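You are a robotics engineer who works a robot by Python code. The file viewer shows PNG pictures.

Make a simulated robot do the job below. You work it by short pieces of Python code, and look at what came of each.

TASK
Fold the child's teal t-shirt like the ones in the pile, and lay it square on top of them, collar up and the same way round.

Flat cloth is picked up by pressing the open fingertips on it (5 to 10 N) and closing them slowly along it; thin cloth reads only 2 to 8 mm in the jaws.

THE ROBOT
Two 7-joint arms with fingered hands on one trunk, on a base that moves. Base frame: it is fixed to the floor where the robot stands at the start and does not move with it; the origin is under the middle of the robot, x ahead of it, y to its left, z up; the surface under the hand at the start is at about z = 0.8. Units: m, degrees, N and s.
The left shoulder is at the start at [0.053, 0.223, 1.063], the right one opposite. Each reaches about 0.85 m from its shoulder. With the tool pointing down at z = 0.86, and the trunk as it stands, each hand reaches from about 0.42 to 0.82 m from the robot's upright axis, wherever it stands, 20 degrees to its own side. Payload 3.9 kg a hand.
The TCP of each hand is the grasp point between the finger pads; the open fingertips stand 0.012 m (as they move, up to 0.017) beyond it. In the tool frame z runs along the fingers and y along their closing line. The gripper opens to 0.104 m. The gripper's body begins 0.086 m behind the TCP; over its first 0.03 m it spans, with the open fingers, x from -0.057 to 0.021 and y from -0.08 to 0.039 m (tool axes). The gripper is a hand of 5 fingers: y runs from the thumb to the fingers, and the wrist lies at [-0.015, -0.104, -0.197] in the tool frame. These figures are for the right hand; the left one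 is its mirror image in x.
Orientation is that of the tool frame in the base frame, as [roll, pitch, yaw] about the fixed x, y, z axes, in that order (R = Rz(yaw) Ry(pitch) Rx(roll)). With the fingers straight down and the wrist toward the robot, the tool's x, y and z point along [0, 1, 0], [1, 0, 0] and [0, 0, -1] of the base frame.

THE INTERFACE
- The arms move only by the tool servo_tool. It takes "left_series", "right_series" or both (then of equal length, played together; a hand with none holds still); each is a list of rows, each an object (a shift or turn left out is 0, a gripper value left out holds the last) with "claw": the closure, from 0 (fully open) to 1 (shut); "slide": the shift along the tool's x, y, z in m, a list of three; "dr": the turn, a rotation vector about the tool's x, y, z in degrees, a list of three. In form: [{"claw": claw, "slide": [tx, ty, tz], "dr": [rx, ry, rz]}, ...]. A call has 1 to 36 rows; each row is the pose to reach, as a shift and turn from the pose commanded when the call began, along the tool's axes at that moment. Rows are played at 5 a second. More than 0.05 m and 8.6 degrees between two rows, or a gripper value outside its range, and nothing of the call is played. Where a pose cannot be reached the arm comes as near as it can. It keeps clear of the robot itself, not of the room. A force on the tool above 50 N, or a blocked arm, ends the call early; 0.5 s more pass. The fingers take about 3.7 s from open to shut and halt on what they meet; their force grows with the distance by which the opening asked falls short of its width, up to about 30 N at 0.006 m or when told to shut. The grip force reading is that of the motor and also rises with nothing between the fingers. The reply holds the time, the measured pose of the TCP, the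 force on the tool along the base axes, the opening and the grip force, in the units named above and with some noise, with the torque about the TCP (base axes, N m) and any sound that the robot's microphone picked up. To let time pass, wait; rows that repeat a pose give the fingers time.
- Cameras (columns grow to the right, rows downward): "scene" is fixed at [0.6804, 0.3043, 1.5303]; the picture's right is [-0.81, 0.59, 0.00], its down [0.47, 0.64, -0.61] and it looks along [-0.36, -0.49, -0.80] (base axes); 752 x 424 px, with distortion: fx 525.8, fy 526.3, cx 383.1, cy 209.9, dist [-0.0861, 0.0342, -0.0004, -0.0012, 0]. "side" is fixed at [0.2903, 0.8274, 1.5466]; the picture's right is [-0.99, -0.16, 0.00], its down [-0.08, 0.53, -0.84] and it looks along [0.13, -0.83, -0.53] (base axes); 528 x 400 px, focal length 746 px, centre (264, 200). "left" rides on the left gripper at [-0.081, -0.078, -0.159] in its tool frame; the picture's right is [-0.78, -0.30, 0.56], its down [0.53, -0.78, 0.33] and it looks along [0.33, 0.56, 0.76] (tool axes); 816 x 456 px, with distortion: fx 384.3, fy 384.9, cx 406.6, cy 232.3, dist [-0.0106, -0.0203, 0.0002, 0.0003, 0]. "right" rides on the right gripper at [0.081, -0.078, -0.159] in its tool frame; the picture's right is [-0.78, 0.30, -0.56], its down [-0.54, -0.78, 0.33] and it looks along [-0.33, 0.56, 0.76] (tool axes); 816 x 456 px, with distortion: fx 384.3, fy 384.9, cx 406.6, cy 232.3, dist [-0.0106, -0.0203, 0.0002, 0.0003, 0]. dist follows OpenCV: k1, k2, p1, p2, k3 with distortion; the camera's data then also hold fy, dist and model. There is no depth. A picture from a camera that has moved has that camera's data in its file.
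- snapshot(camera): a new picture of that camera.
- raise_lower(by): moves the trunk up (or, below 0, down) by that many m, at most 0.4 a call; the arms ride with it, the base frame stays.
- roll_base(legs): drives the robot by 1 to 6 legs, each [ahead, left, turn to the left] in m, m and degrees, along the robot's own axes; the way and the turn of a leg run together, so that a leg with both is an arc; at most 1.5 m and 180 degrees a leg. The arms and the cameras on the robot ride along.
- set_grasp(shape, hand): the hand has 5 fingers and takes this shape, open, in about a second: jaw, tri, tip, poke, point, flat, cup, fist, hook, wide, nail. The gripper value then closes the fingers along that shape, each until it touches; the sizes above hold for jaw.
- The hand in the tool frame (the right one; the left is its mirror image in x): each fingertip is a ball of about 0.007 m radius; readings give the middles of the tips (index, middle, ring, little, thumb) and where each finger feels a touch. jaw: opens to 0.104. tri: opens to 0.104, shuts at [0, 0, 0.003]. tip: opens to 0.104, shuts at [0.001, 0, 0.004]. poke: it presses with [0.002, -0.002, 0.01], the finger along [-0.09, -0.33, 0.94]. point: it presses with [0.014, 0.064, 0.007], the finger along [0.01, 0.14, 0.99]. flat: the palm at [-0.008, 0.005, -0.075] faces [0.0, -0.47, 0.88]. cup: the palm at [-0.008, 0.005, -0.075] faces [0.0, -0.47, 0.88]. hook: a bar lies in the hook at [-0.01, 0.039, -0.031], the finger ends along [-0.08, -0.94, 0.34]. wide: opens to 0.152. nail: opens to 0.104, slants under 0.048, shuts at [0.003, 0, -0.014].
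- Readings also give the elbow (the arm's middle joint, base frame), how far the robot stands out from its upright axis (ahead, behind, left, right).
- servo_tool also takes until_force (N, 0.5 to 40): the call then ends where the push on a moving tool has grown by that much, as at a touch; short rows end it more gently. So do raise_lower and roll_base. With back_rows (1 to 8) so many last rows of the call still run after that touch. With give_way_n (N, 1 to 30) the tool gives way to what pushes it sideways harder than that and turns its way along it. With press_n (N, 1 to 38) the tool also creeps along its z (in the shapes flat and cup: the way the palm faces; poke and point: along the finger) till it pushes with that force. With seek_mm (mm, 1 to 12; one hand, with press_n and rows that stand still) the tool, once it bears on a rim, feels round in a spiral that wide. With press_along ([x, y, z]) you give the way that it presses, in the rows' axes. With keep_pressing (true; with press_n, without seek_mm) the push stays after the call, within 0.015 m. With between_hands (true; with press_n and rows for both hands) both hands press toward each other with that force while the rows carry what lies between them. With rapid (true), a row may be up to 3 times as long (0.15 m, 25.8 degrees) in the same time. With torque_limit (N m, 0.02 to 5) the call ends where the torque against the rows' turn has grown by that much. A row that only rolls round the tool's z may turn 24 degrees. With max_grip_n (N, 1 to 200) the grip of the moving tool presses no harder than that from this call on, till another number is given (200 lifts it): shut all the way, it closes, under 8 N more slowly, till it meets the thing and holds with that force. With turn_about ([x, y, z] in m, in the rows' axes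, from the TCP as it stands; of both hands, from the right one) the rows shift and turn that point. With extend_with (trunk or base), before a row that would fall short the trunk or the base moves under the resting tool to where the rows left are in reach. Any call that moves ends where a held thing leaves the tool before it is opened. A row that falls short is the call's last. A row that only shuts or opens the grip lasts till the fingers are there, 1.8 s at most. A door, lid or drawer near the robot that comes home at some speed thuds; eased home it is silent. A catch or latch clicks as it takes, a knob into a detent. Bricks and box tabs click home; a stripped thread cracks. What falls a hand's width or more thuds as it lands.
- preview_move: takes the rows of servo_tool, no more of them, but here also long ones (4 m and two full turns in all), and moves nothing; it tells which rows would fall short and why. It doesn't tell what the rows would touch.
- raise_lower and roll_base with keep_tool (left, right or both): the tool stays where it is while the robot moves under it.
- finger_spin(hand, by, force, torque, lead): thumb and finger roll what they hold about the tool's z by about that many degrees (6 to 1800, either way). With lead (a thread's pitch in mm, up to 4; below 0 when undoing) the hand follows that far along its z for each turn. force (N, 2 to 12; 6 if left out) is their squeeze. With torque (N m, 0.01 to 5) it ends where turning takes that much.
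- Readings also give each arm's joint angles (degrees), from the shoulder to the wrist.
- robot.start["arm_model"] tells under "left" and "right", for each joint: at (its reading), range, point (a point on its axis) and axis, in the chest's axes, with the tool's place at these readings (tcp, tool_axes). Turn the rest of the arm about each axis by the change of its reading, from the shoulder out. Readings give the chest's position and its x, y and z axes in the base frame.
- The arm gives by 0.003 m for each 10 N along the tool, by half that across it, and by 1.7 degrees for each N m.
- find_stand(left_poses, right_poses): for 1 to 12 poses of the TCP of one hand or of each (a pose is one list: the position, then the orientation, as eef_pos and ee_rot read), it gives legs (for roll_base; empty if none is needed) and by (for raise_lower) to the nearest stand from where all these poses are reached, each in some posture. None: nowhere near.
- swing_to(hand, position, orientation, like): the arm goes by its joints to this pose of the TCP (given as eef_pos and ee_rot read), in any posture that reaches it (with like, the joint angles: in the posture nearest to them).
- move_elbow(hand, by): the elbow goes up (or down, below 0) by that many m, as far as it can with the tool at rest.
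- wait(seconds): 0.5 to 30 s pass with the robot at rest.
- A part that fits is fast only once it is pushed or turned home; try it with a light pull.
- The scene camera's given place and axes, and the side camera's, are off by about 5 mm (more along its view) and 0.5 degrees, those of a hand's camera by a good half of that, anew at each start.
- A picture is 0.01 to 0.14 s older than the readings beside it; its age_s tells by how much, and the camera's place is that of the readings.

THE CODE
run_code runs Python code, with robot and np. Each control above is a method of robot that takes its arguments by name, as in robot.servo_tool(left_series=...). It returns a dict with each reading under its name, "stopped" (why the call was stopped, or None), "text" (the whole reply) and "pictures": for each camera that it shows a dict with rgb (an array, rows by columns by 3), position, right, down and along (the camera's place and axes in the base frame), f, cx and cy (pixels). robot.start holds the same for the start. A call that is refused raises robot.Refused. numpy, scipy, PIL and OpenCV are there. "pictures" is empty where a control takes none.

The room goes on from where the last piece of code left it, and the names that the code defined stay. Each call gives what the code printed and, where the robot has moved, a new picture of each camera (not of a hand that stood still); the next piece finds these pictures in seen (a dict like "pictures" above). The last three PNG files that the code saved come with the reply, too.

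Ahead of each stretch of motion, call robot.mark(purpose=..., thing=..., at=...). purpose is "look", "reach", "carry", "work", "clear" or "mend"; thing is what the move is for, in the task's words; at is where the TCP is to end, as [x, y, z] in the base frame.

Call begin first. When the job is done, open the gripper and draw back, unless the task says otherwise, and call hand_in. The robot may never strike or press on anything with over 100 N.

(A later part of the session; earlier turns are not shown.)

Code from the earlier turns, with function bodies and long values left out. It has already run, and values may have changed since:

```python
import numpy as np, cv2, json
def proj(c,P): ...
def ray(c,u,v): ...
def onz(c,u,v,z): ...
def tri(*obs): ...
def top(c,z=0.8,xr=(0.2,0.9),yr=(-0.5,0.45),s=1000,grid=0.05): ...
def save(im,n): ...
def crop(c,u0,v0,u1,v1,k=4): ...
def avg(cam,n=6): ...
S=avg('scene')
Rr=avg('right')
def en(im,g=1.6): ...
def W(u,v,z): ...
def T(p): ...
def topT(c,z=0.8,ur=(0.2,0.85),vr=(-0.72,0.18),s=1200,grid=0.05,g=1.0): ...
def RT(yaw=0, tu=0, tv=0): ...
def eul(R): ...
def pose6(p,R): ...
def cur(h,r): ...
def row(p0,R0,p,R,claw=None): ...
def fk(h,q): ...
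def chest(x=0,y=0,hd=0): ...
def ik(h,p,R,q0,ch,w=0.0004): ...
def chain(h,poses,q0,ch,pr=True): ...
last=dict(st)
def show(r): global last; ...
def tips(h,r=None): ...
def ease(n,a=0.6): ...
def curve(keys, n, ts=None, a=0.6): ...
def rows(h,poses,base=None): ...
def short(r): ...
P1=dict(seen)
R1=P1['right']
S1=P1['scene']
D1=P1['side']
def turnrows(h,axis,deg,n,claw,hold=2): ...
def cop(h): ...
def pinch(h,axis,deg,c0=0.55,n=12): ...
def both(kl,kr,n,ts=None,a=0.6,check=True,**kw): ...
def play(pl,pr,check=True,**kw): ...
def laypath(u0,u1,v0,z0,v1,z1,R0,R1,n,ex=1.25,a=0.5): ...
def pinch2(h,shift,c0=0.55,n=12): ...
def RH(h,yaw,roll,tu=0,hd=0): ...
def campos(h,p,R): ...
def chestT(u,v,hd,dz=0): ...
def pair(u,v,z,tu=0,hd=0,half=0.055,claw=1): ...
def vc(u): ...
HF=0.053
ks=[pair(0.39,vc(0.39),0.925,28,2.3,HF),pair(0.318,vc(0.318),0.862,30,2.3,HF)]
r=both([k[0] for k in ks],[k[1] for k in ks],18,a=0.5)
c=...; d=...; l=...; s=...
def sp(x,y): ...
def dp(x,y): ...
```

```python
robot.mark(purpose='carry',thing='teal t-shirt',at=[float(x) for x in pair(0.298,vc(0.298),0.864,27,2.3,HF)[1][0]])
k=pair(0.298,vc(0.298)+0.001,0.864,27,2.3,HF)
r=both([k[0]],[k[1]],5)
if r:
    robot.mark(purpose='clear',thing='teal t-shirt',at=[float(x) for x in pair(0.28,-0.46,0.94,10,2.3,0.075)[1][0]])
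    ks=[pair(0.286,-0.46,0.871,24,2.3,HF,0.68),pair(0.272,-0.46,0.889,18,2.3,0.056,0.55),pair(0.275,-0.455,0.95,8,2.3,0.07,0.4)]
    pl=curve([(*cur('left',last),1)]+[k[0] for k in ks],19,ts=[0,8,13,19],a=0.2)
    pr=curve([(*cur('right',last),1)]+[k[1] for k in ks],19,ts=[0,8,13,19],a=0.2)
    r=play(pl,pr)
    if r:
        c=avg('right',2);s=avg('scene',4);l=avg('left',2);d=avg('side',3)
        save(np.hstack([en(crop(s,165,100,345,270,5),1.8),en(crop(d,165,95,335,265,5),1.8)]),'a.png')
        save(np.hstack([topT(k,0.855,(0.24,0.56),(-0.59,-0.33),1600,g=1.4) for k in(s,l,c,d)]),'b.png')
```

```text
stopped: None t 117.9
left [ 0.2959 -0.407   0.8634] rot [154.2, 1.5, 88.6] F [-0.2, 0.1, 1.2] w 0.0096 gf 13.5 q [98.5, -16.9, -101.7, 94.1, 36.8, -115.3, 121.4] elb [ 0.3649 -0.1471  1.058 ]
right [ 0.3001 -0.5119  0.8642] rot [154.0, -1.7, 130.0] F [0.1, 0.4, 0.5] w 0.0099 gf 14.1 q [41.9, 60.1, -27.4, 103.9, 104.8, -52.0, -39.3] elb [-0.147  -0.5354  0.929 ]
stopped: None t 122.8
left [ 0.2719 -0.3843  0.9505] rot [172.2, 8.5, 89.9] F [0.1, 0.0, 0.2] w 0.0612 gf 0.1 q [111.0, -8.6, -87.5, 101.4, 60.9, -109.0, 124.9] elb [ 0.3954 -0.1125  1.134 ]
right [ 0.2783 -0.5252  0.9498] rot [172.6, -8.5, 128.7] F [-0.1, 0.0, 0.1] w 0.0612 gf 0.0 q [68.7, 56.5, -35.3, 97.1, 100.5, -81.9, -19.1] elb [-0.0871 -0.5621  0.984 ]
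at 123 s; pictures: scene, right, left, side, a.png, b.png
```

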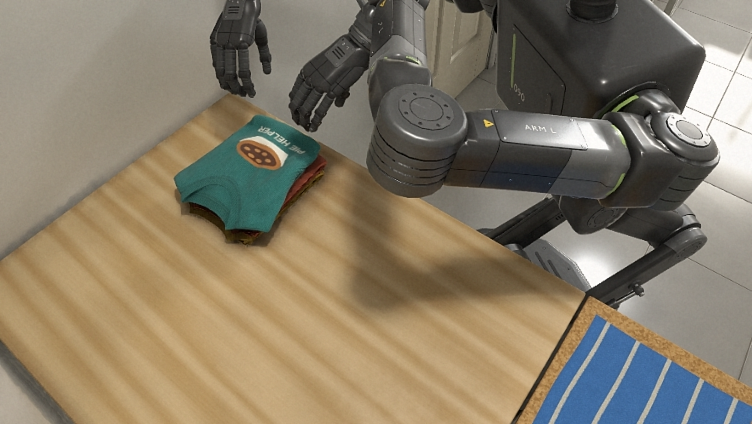

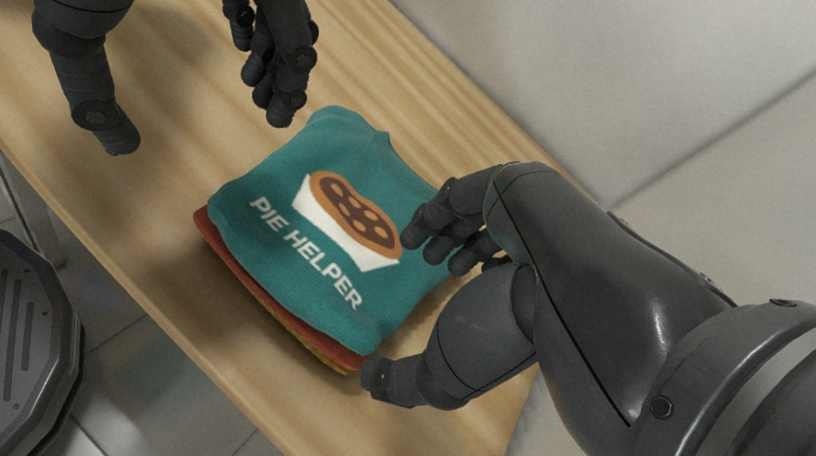

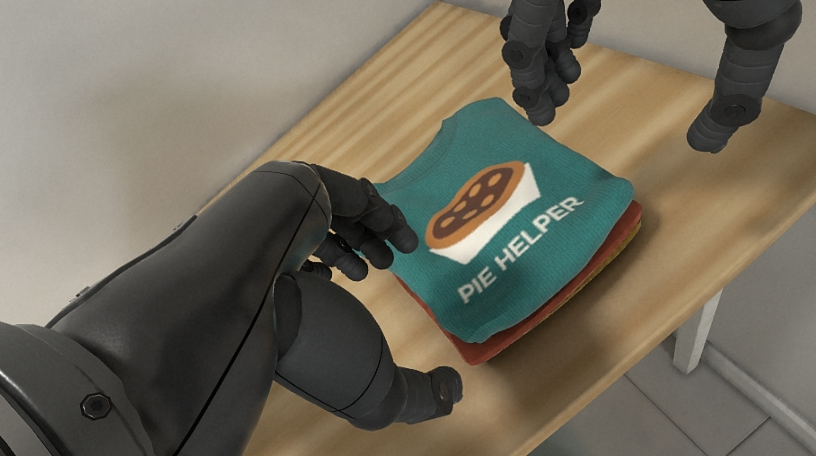

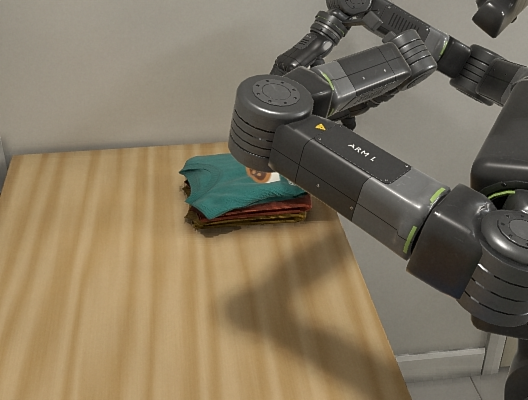

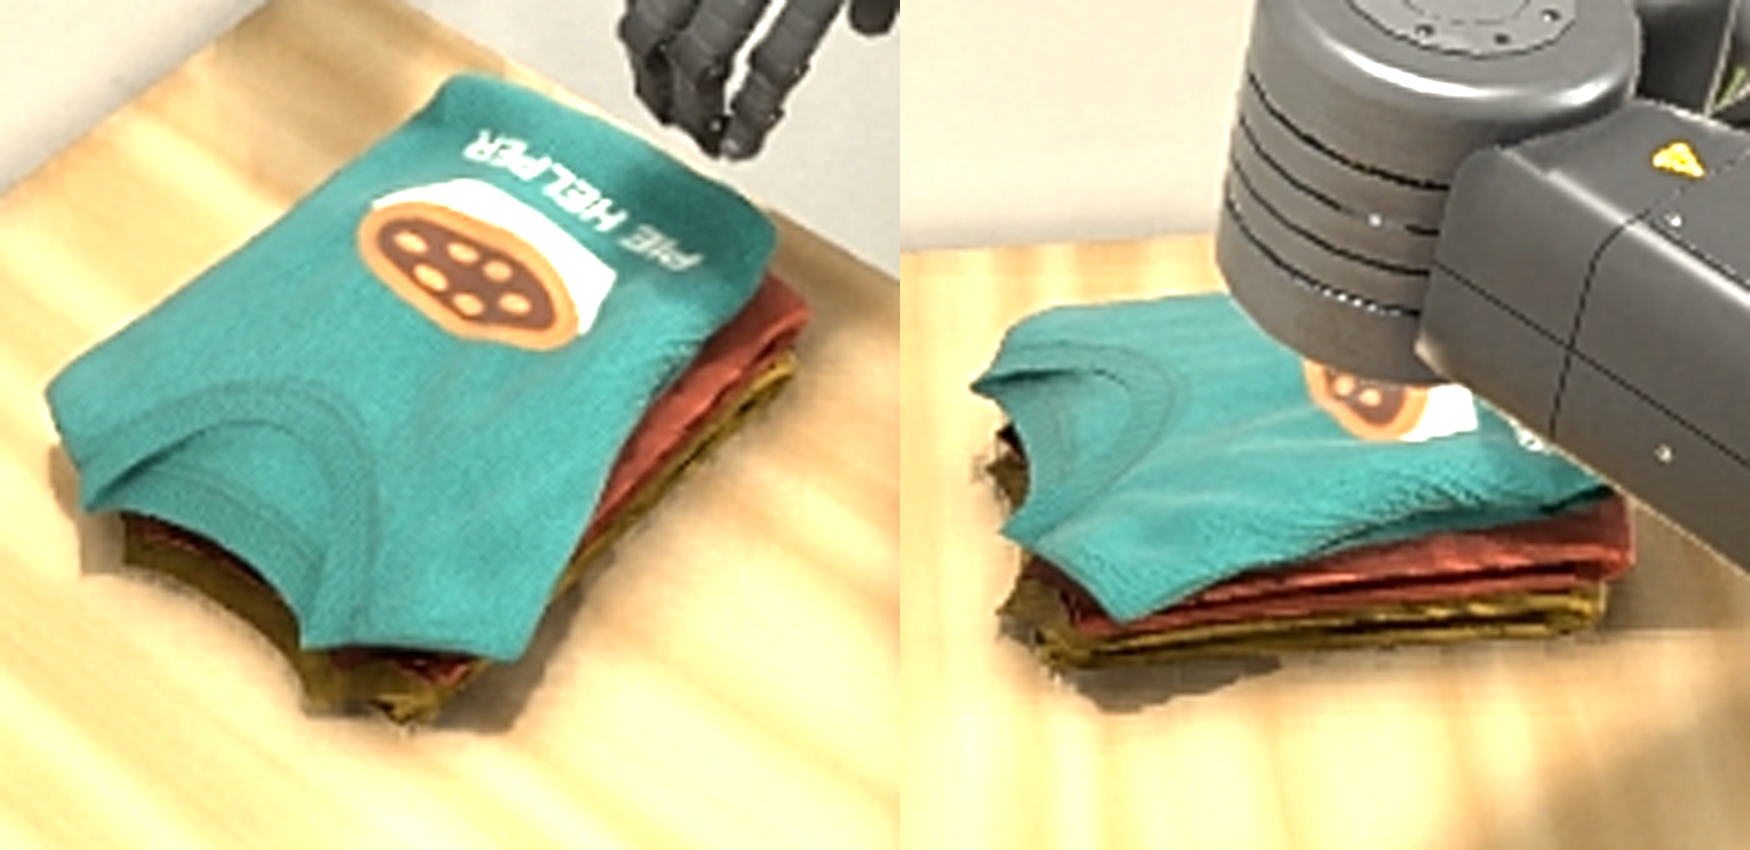

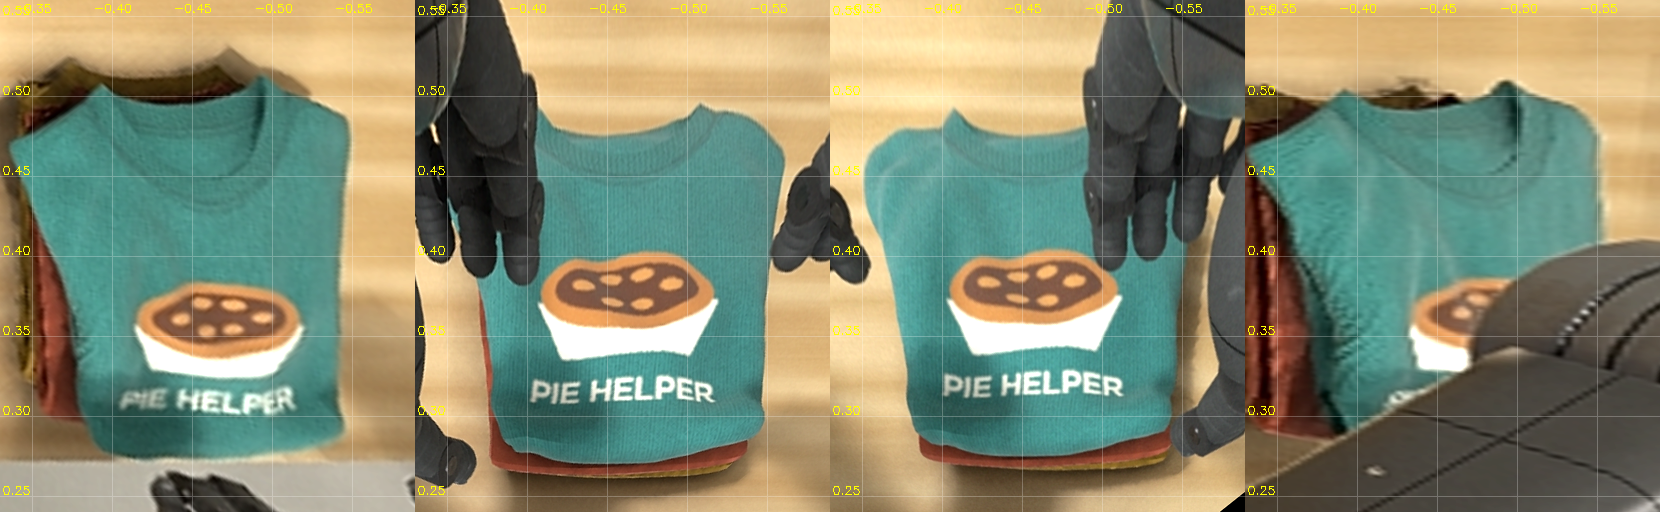

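```python
save(np.hstack([en(crop(c,180,90,470,390,3),1.7),en(crop(l,365,80,655,380,3),1.7)]),'a.png')
for n,o in dict(tipL=[sp(308,650),dp(1003,530),(c,388,132)],tipR=[sp(86,510),dp(973,388),(l,443,121)],shL=[sp(518,657),dp(1117,620)],shR=[sp(46,390),dp(1008,330)],neck=[sp(310,400),dp(1185,400)],
   tinBL=[sp(618,270),(c,291,206),(l,465,264)],tinBR=[sp(447,180),(c,362,272),(l,540,196)],tinTL=[sp(590,328),(c,306,174),(l,428,249)],tinTR=[sp(372,207),(c,399,262),(l,529,163)],
   P=[sp(703,257),(c,250,204),(l,464,304)],R=[sp(475,130),(c,355,310),(l,583,200)]).items():
    p,e=tri(*o);print(n,T(p),e)
print('pile tin')
for n,o in dict(tinBL=[(S,170+775/6,110+325/6),(R1,197,295),(D1,170+945/8,145+395/8)],tinBR=[(S,170+575/6,110+212/6),(R1,290,280),(D1,170+895/8,145+235/8)]).items():
    p,e=tri(*o);print(n,T(p),e)
```

```text
tipL [ 0.5029 -0.402   0.8455] [0.0042, 0.0027, 0.0023]
tipR [ 0.5077 -0.5091  0.8422] [0.0049, 0.002, 0.0031]
shL [ 0.4669 -0.3379  0.8498] [0.0, 0.0]
shR [ 0.4895 -0.5431  0.8523] [0.0041, 0.0041]
neck [ 0.4332 -0.4676  0.8558] [0.0019, 0.0019]
tinBL [ 0.3321 -0.4209  0.8607] [0.0019, 0.0019, 0.0005]
tinBR [ 0.3353 -0.4983  0.8615] [0.0009, 0.0017, 0.0018]
tinTL [ 0.3614 -0.4064  0.8665] [0.0026, 0.0016, 0.0011]
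tinTR [ 0.3635 -0.5121  0.865 ] [0.0033, 0.0025, 0.0029]
P [ 0.3085 -0.4017  0.8587] [0.0014, 0.0027, 0.0014]
R [ 0.3091 -0.514   0.8585] [0.0015, 0.0016, 0.0022]
pile tin
tinBL [ 0.3184 -0.4157  0.833 ] [0.0063, 0.003, 0.0041]
tinBR [ 0.3207 -0.4968  0.8317] [0.0048, 0.0065, 0.0046]
at 123 s; pictures: a.png
```

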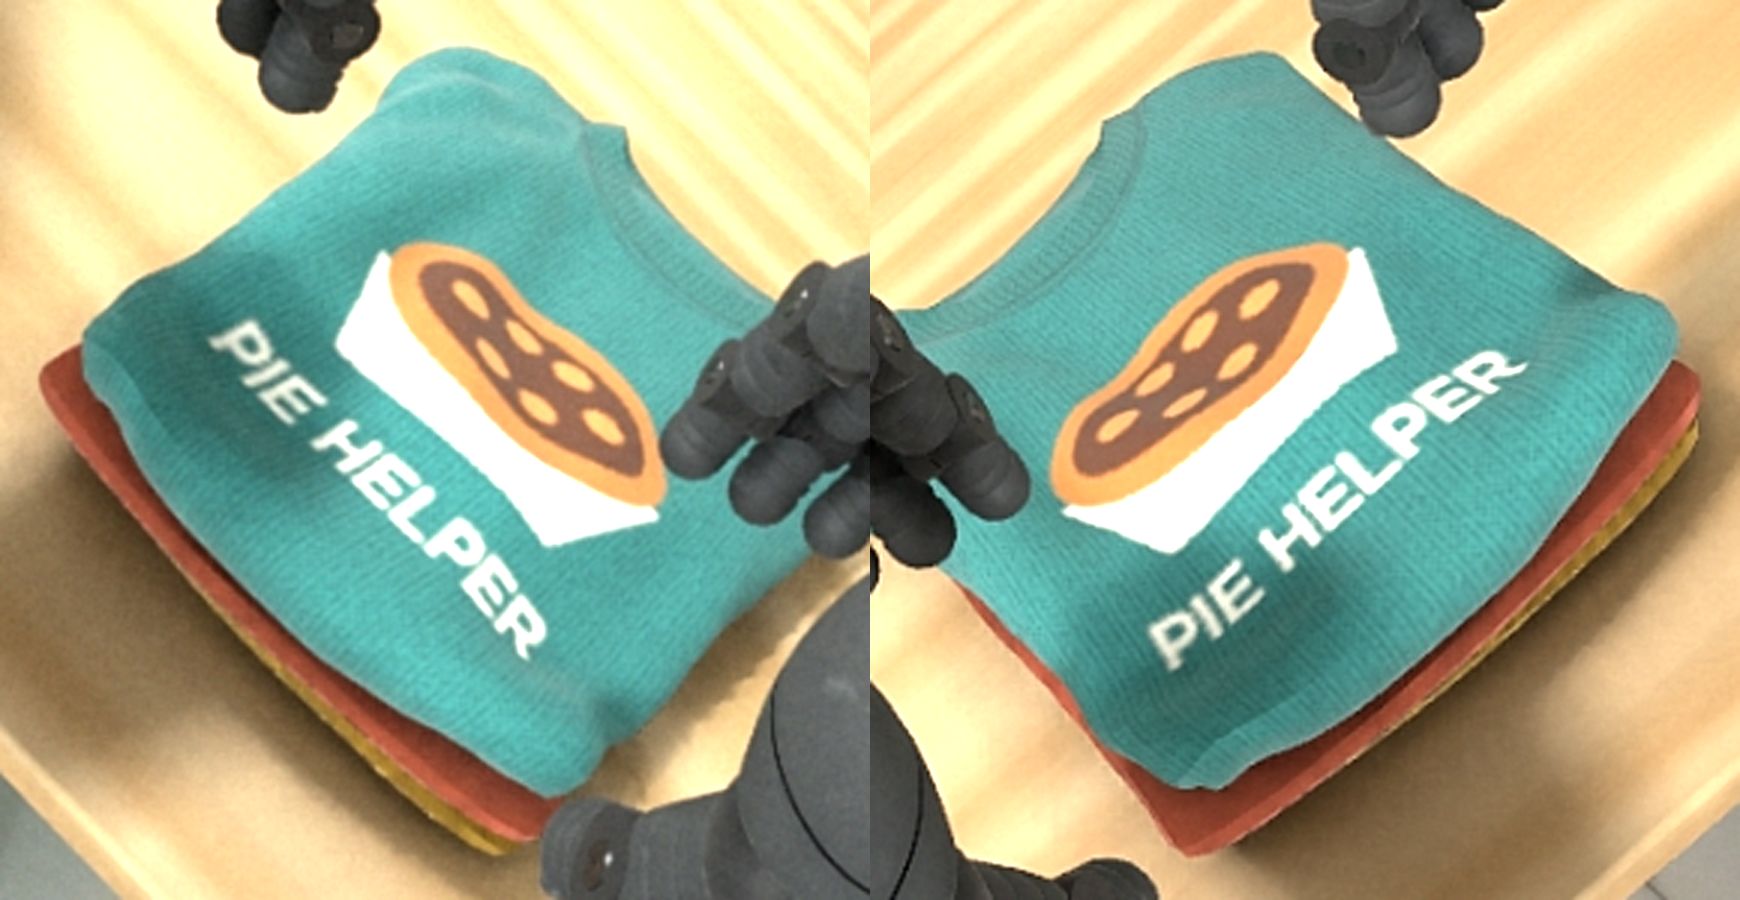

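```python
def vplane(c,a,b):
    n=np.cross(ray(c,*a),ray(c,*b)); n/=np.linalg.norm(n); return n,n@c['position']
pl_=[vplane(P1['left'],(328,0),(272,92)),vplane(Rr,(690,0),(505,129))]
A_=np.array([p[0] for p in pl_]+[[0,0,1]]);print('wall corner',T(np.linalg.solve(A_,[p[1] for p in pl_]+[0.85])))
print('leg/wall',T(onz(l,705,345,0.0)),T(onz(l,816,425,0.0)))
RLt=RH('left',20,2,1,0);RRt=RH('right',1,-2,1,1)
def byindex(h,R,u,v,z,claw=0.55):
    t=np.array([0.006 if h=='right' else -0.006,0.031,0.004]); return (W(u,v,z)-R@t,R,claw)
KL=[byindex('left',RLt,0.40,-0.335,0.915),byindex('left',RLt,0.454,-0.320,0.868),byindex('left',RLt,0.455,-0.324,0.846)]
KR=[byindex('right',RRt,0.40,-0.575,0.915),byindex('right',RRt,0.457,-0.587,0.868),byindex('right',RRt,0.458,-0.584,0.846)]
EL=[byindex('left',RLt,0.455,-0.350,0.847),byindex('left',RLt,0.454,-0.369,0.850)]
ER=[byindex('right',RRt,0.458,-0.557,0.847),byindex('right',RRt,0.457,-0.538,0.850)]
ch=(np.array(last['chest position']),np.array(last['chest axes']).T)
chain('right',[k[:2] for k in KR+ER],last['right_joint angles'],ch);chain('left',[k[:2] for k in KL+EL],last['left_joint angles'],ch)
print(short(robot.preview_move(left_series=rows('left',KL+EL),right_series=rows('right',KR+ER))))
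```

```text
wall corner [ 0.6904 -0.5708  0.85  ]
leg/wall [ 0.3082 -0.7456  0.    ] [ 0.0676 -0.7618  0.    ]
right [ 0.3692 -0.5819  0.9187] [ 77.  44. -46.  86.  73. -78.  -6.] err 0.000 0.0 elbow [-0.01 -0.56  0.99] wrist [ 0.26 -0.59  1.11]
right [ 0.4262 -0.5939  0.8717] [ 77.  35. -49.  71.  69. -72. -12.] err 0.000 0.0 elbow [ 0.04 -0.54  0.98] wrist [ 0.32 -0.61  1.07]
right [ 0.4272 -0.5909  0.8497] [ 75.  35. -50.  71.  68. -69. -12.] err 0.000 0.0 elbow [ 0.03 -0.54  0.97] wrist [ 0.32 -0.6   1.05]
right [ 0.4272 -0.5639  0.8507] [ 74.  35. -50.  77.  66. -70.  -7.] err 0.000 0.0 elbow [ 0.03 -0.54  0.96] wrist [ 0.32 -0.58  1.05]
right [ 0.4262 -0.5449  0.8537] [ 74.  35. -51.  81.  65. -71.  -3.] err 0.000 0.0 elbow [ 0.03 -0.54  0.96] wrist [ 0.32 -0.56  1.05]
left [ 0.3729 -0.3186  0.9183] [ 108.   12.  -90.  109.   63. -101.  109.] err 0.000 0.0 elbow [ 0.47 -0.02  1.12] wrist [ 0.28 -0.26  1.11]
left [ 0.4269 -0.3036  0.8713] [103.  19. -95. 109.  56. -94. 105.] err 0.000 0.0 elbow [0.49 0.01 1.09] wrist [ 0.33 -0.25  1.07]
left [ 0.4279 -0.3076  0.8493] [101.  18. -97. 108.  54. -92. 106.] err 0.000 0.0 elbow [0.48 0.01 1.08] wrist [ 0.33 -0.25  1.04]
left [ 0.4279 -0.3336  0.8503] [101.  14. -96. 102.  54. -91. 104.] err 0.000 0.0 elbow [ 0.48 -0.01  1.08] wrist [ 0.33 -0.28  1.05]
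left [ 0.4269 -0.3526  0.8533] [101.  12. -96.  98.  54. -91. 103.] err 0.000 0.0 elbow [ 0.47 -0.03  1.08] wrist [ 0.33 -0.3   1.05]
['every row is in reach']
at 123 s; pictures: scene, side
```

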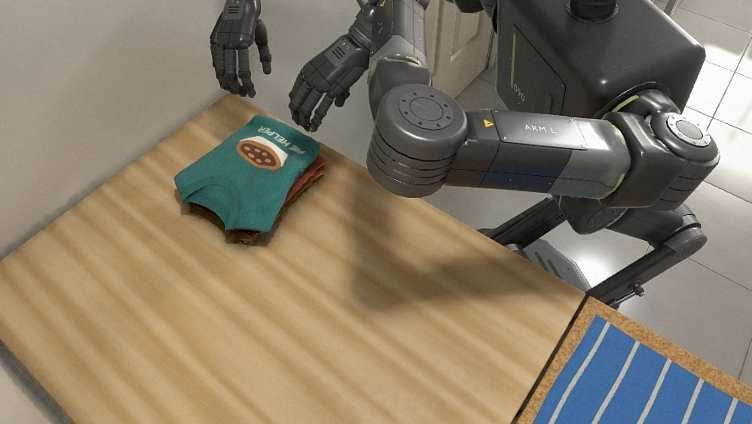

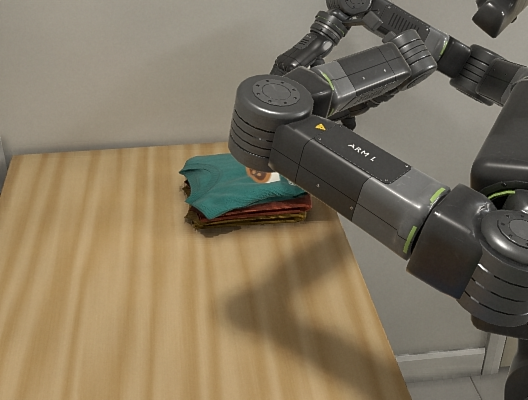

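```python
robot.mark(purpose='reach',thing='teal t-shirt',at=[float(x) for x in KR[-1][0]])
pl=curve([(*cur('left',last),0.4)]+KL,15,ts=[0,7,12,15],a=0.4);pr=curve([(*cur('right',last),0.4)]+KR,15,ts=[0,7,12,15],a=0.4)
r=play(pl,pr)
if r:
    c=avg('right',2);l=avg('left',2);s=avg('scene',2)
    print(tips('left'));print(tips('right'))
    save(np.hstack([en(crop(c,130,60,480,400,2),1.7),en(crop(l,340,60,690,400,2),1.7)]),'a.png')
    save(np.hstack([topT(k,0.85,(0.24,0.56),(-0.61,-0.30),1600,g=1.4) for k in(s,l,c)]),'b.png')
```

```text
stopped: None t 126.7
left [ 0.4279 -0.3079  0.8485] rot [179.0, 1.7, 87.0] F [0.2, -0.2, 0.1] w 0.0477 gf 0.0 q [106.4, 17.5, -101.8, 108.2, 57.0, -88.4, 109.2] elb [0.4822 0.0073 1.103 ]
right [ 0.4283 -0.5911  0.8491] rot [178.9, 2.0, 109.4] F [-0.1, -0.3, 0.1] w 0.0474 gf 0.1 q [75.6, 35.6, -50.5, 72.0, 69.0, -69.1, -12.3] elb [ 0.0331 -0.5382  0.968 ]
[[ 0.4557 -0.3243  0.8454]
 [ 0.4609 -0.3077  0.8448]
 [ 0.4667 -0.2921  0.8475]
 [ 0.4744 -0.2786  0.8596]
 [ 0.3979 -0.2964  0.8442]]
[[ 0.4581 -0.5842  0.8455]
 [ 0.4603 -0.6009  0.8458]
 [ 0.4609 -0.6163  0.8507]
 [ 0.4638 -0.6305  0.863 ]
 [ 0.3971 -0.5926  0.8459]]
at 127 s; pictures: scene, right, left, side, a.png, b.png
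```

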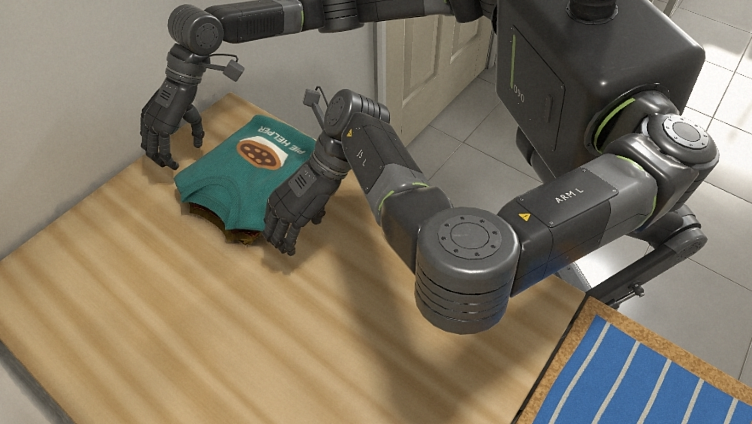

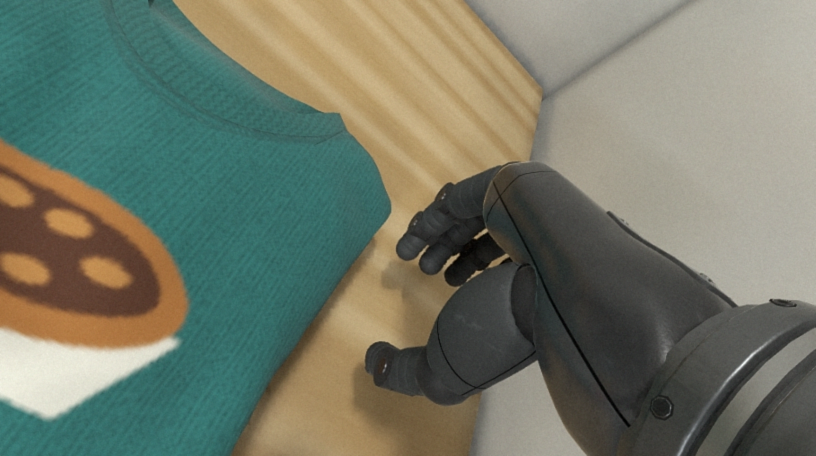

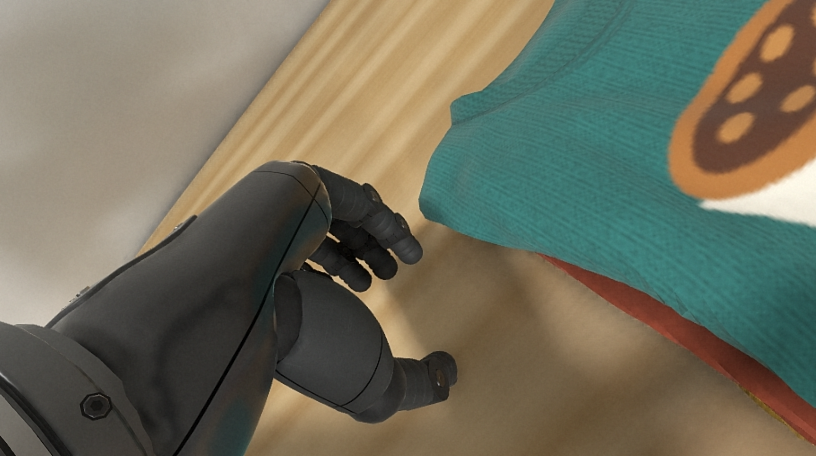

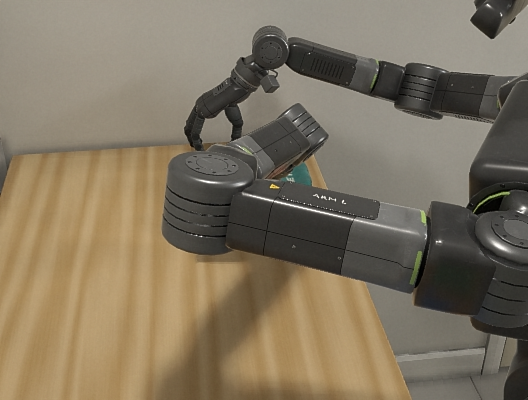

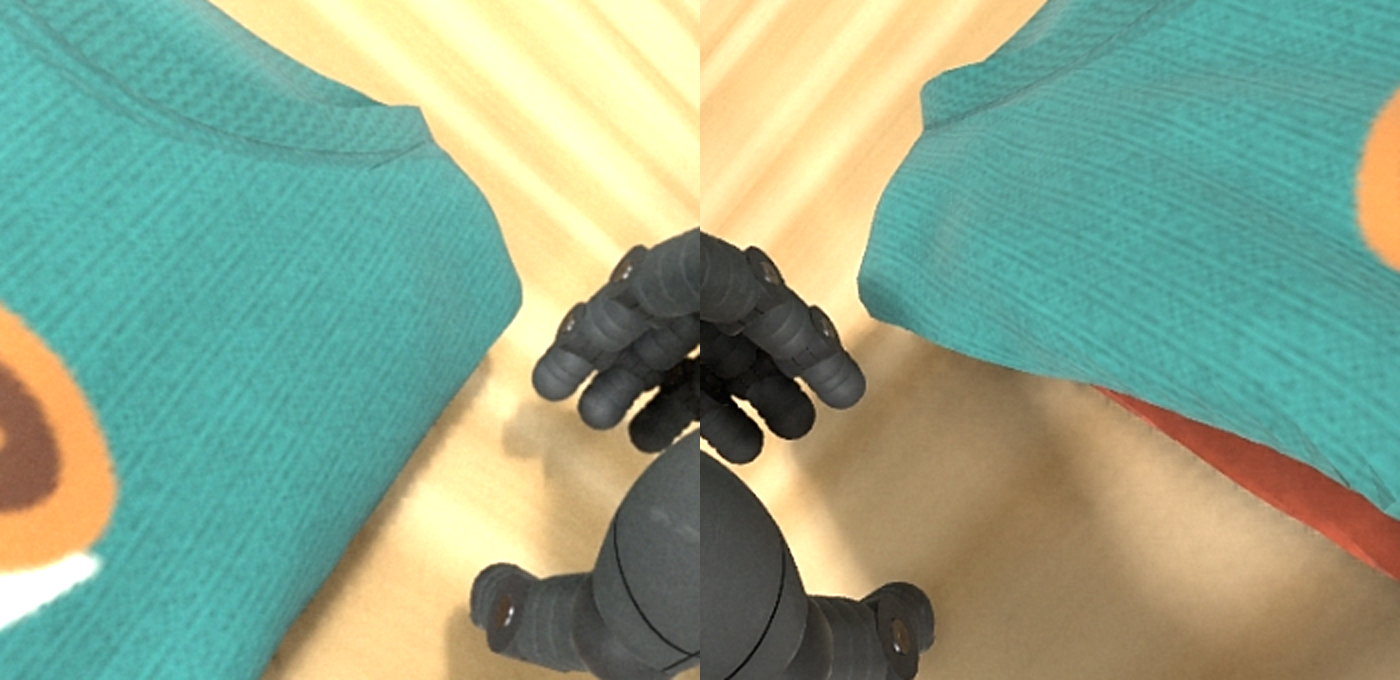

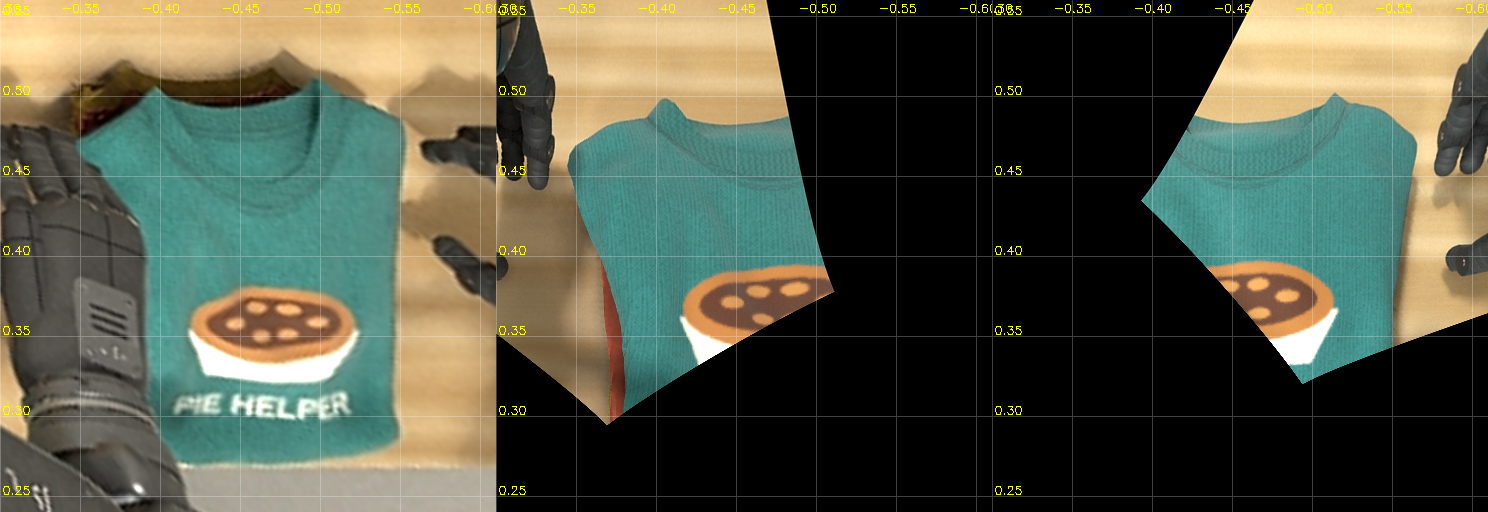

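```python
robot.mark(purpose='work',thing='teal t-shirt',at=[float(x) for x in ER[-1][0]])
EL=[byindex('left',RLt,0.455,-0.350,0.847),byindex('left',RLt,0.455,-0.374,0.850)]
ER=[byindex('right',RRt,0.458,-0.558,0.847),byindex('right',RRt,0.458,-0.536,0.850)]
r=both(EL,ER,11,a=0.3,until_force=4)
if r:
    c=avg('right',2);l=avg('left',2);s=avg('scene',3)
    print(tips('left'));print(tips('right'))
    save(en(crop(s,150,100,345,270,6),1.8),'a.png')
    save(np.hstack([topT(k,0.855,(0.24,0.56),(-0.61,-0.30),1600,g=1.4) for k in(s,l,c)]),'b.png')
```

```text
stopped: stopped in row 10 (left hand): the force on the tool changed by as much as was asked; the commanded pose now lies on the row's line, as far along as the tool got t 129.2
left [ 0.4284 -0.3429  0.8525] rot [178.9, 1.8, 87.0] F [0.1, -0.3, 0.7] w 0.0477 gf 0.0 q [106.8, 12.4, -101.3, 100.5, 58.3, -87.2, 106.8] elb [ 0.4709 -0.0195  1.103 ]
right [ 0.426  -0.5562  0.8522] rot [178.9, 2.0, 108.8] F [-0.2, -0.6, 0.4] w 0.0474 gf 0.0 q [74.3, 36.3, -50.9, 80.3, 66.1, -70.6, -4.3] elb [ 0.0277 -0.5387  0.961 ]
  left_touch : [[-0.0096, 0.0322, 0.012], None, None, None, None]
[[ 0.4562 -0.3592  0.8495]
 [ 0.4614 -0.3427  0.8488]
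 [ 0.4672 -0.3271  0.8515]
 [ 0.4749 -0.3136  0.8636]
 [ 0.3984 -0.3314  0.8482]]
[[ 0.4572 -0.5496  0.8487]
 [ 0.4579 -0.5664  0.8489]
 [ 0.4583 -0.5817  0.8538]
 [ 0.461  -0.596   0.8661]
 [ 0.3948 -0.5573  0.849 ]]
at 129 s; pictures: scene, right, left, side, a.png, b.png
```

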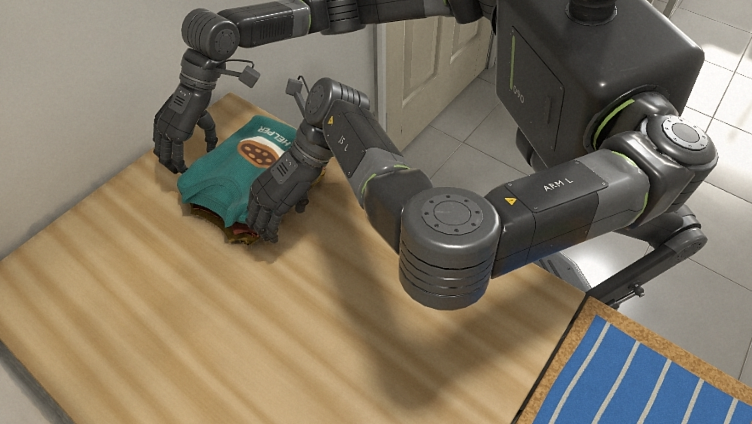

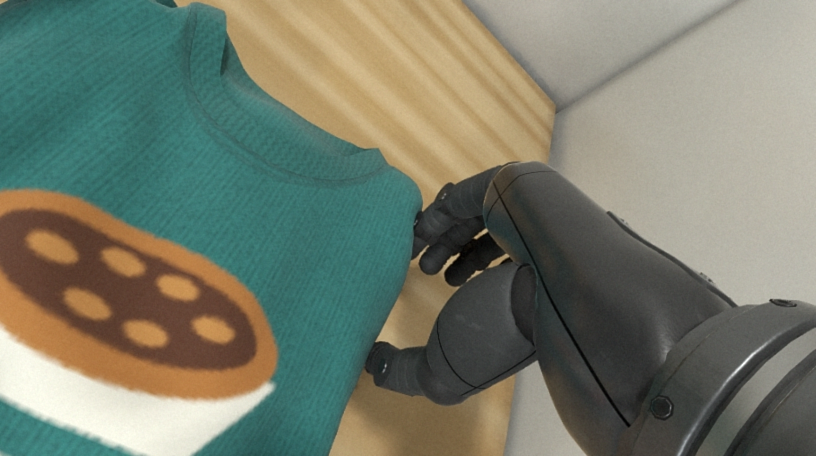

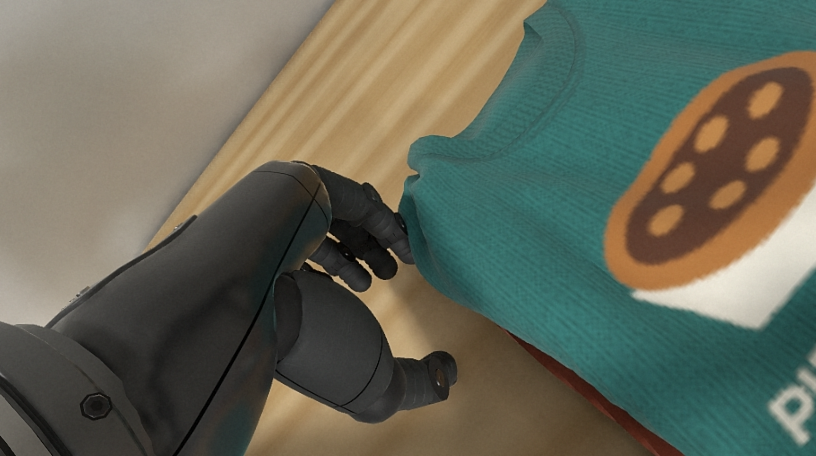

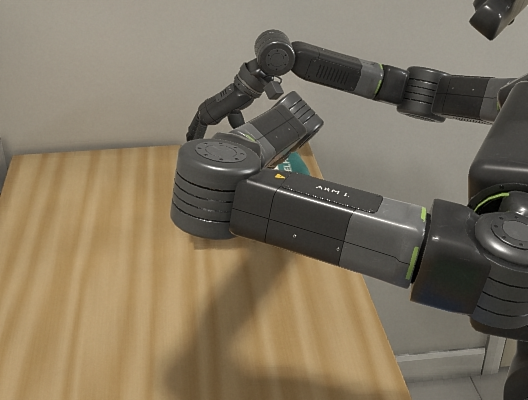

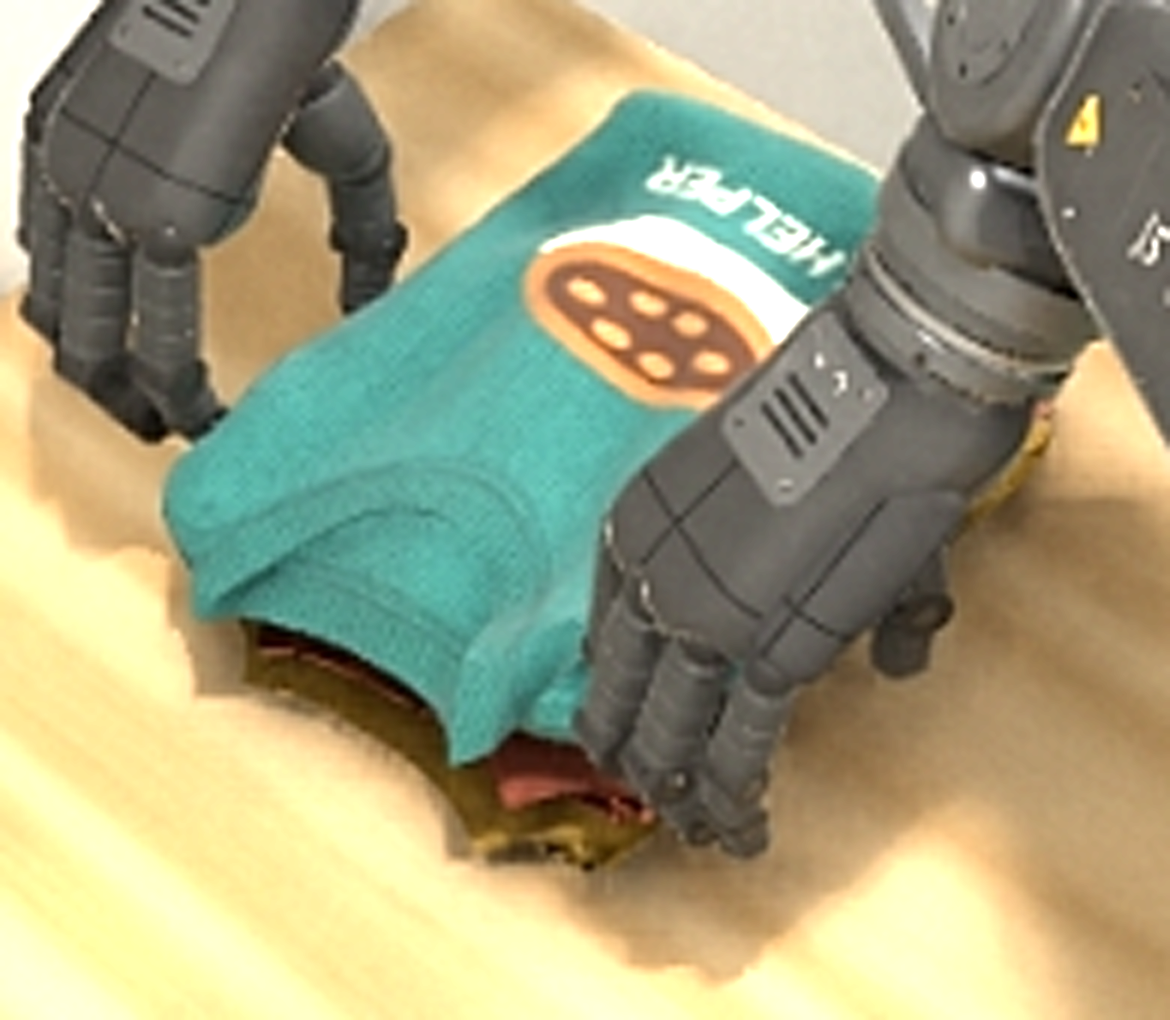

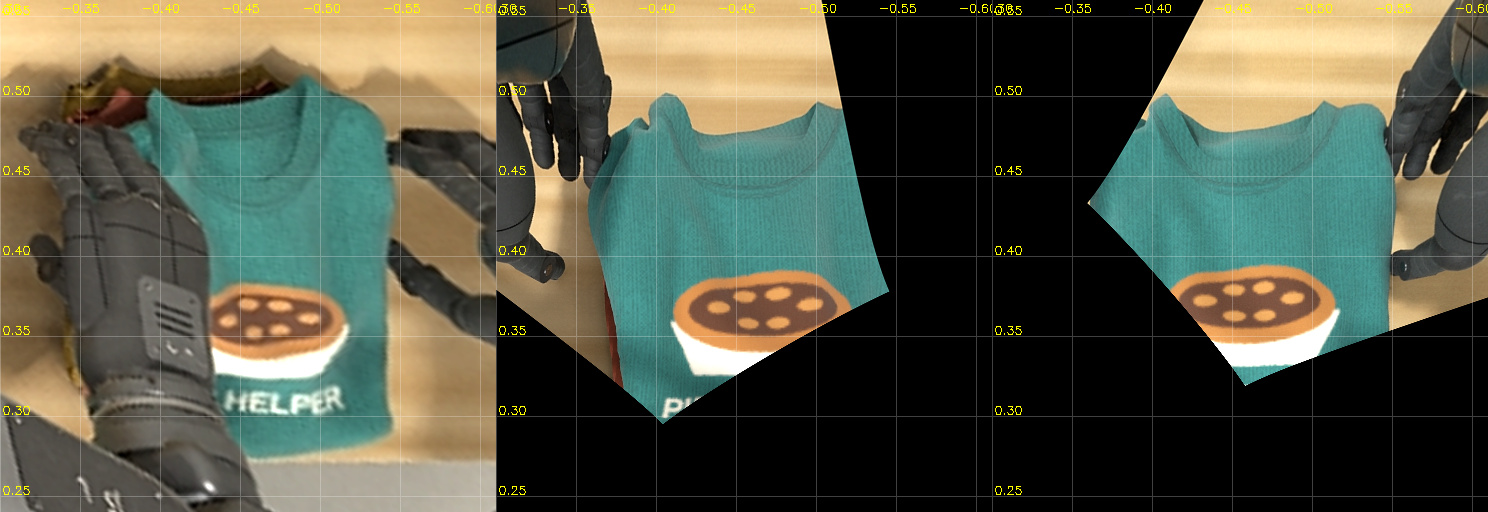

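```python
robot.mark(purpose='work',thing='teal t-shirt',at=[float(x) for x in byindex('right',RRt,0.456,-0.537,0.856)[0]])
r=both([byindex('left',RLt,0.454,-0.362,0.855),byindex('left',RLt,0.452,-0.371,0.856)],[byindex('right',RRt,0.457,-0.547,0.855),byindex('right',RRt,0.456,-0.537,0.856)],5,a=0.2,until_force=4)
robot.mark(purpose='clear',thing='teal t-shirt',at=[float(x) for x in byindex('right',RRt,0.40,-0.57,0.97)[0]])
KL=[byindex('left',RLt,0.452,-0.340,0.858),byindex('left',RLt,0.445,-0.315,0.89),byindex('left',RLt,0.42,-0.27,0.97)]
KR=[byindex('right',RRt,0.456,-0.568,0.858),byindex('right',RRt,0.448,-0.582,0.89),byindex('right',RRt,0.40,-0.57,0.97)]
r=both(KL,KR,13,ts=[0,4,8,13],a=0.3)
if r:
    c=avg('right',2);l=avg('left',2);s=avg('scene',4)
    save(en(crop(s,160,100,345,265,6),1.8),'a.png')
    save(np.hstack([topT(k,0.855,(0.24,0.56),(-0.61,-0.30),1600,g=1.4) for k in(s,l,c)]),'b.png')
```

```text
stopped: None t 130.6
left [ 0.4249 -0.3548  0.8581] rot [179.0, 1.7, 87.0] F [0.3, 0.0, -0.1] w 0.0474 gf 0.1 q [106.9, 10.4, -100.4, 97.9, 59.1, -87.6, 105.9] elb [ 0.4654 -0.0304  1.104 ]
right [ 0.4253 -0.5448  0.8585] rot [178.9, 2.0, 108.8] F [0.0, -0.6, 0.3] w 0.0474 gf 0.1 q [74.5, 36.3, -51.0, 82.7, 65.3, -71.6, -1.9] elb [ 0.0287 -0.5389  0.961 ]
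stopped: None t 134.5
left [ 0.3935 -0.2538  0.9741] rot [179.4, 1.4, 87.0] F [0.4, 0.0, 0.0] w 0.0474 gf 0.1 q [119.9, 23.2, -89.9, 118.4, 75.0, -99.3, 107.8] elb [0.478  0.0484 1.174 ]
right [ 0.3698 -0.5763  0.9748] rot [179.4, 2.1, 108.8] F [0.0, -0.1, 0.4] w 0.0474 gf 0.0 q [84.3, 42.3, -44.9, 84.7, 74.0, -85.4, -4.2] elb [ 0.0061 -0.5582  1.0129]
at 134 s; pictures: scene, right, left, side, a.png, b.png
```

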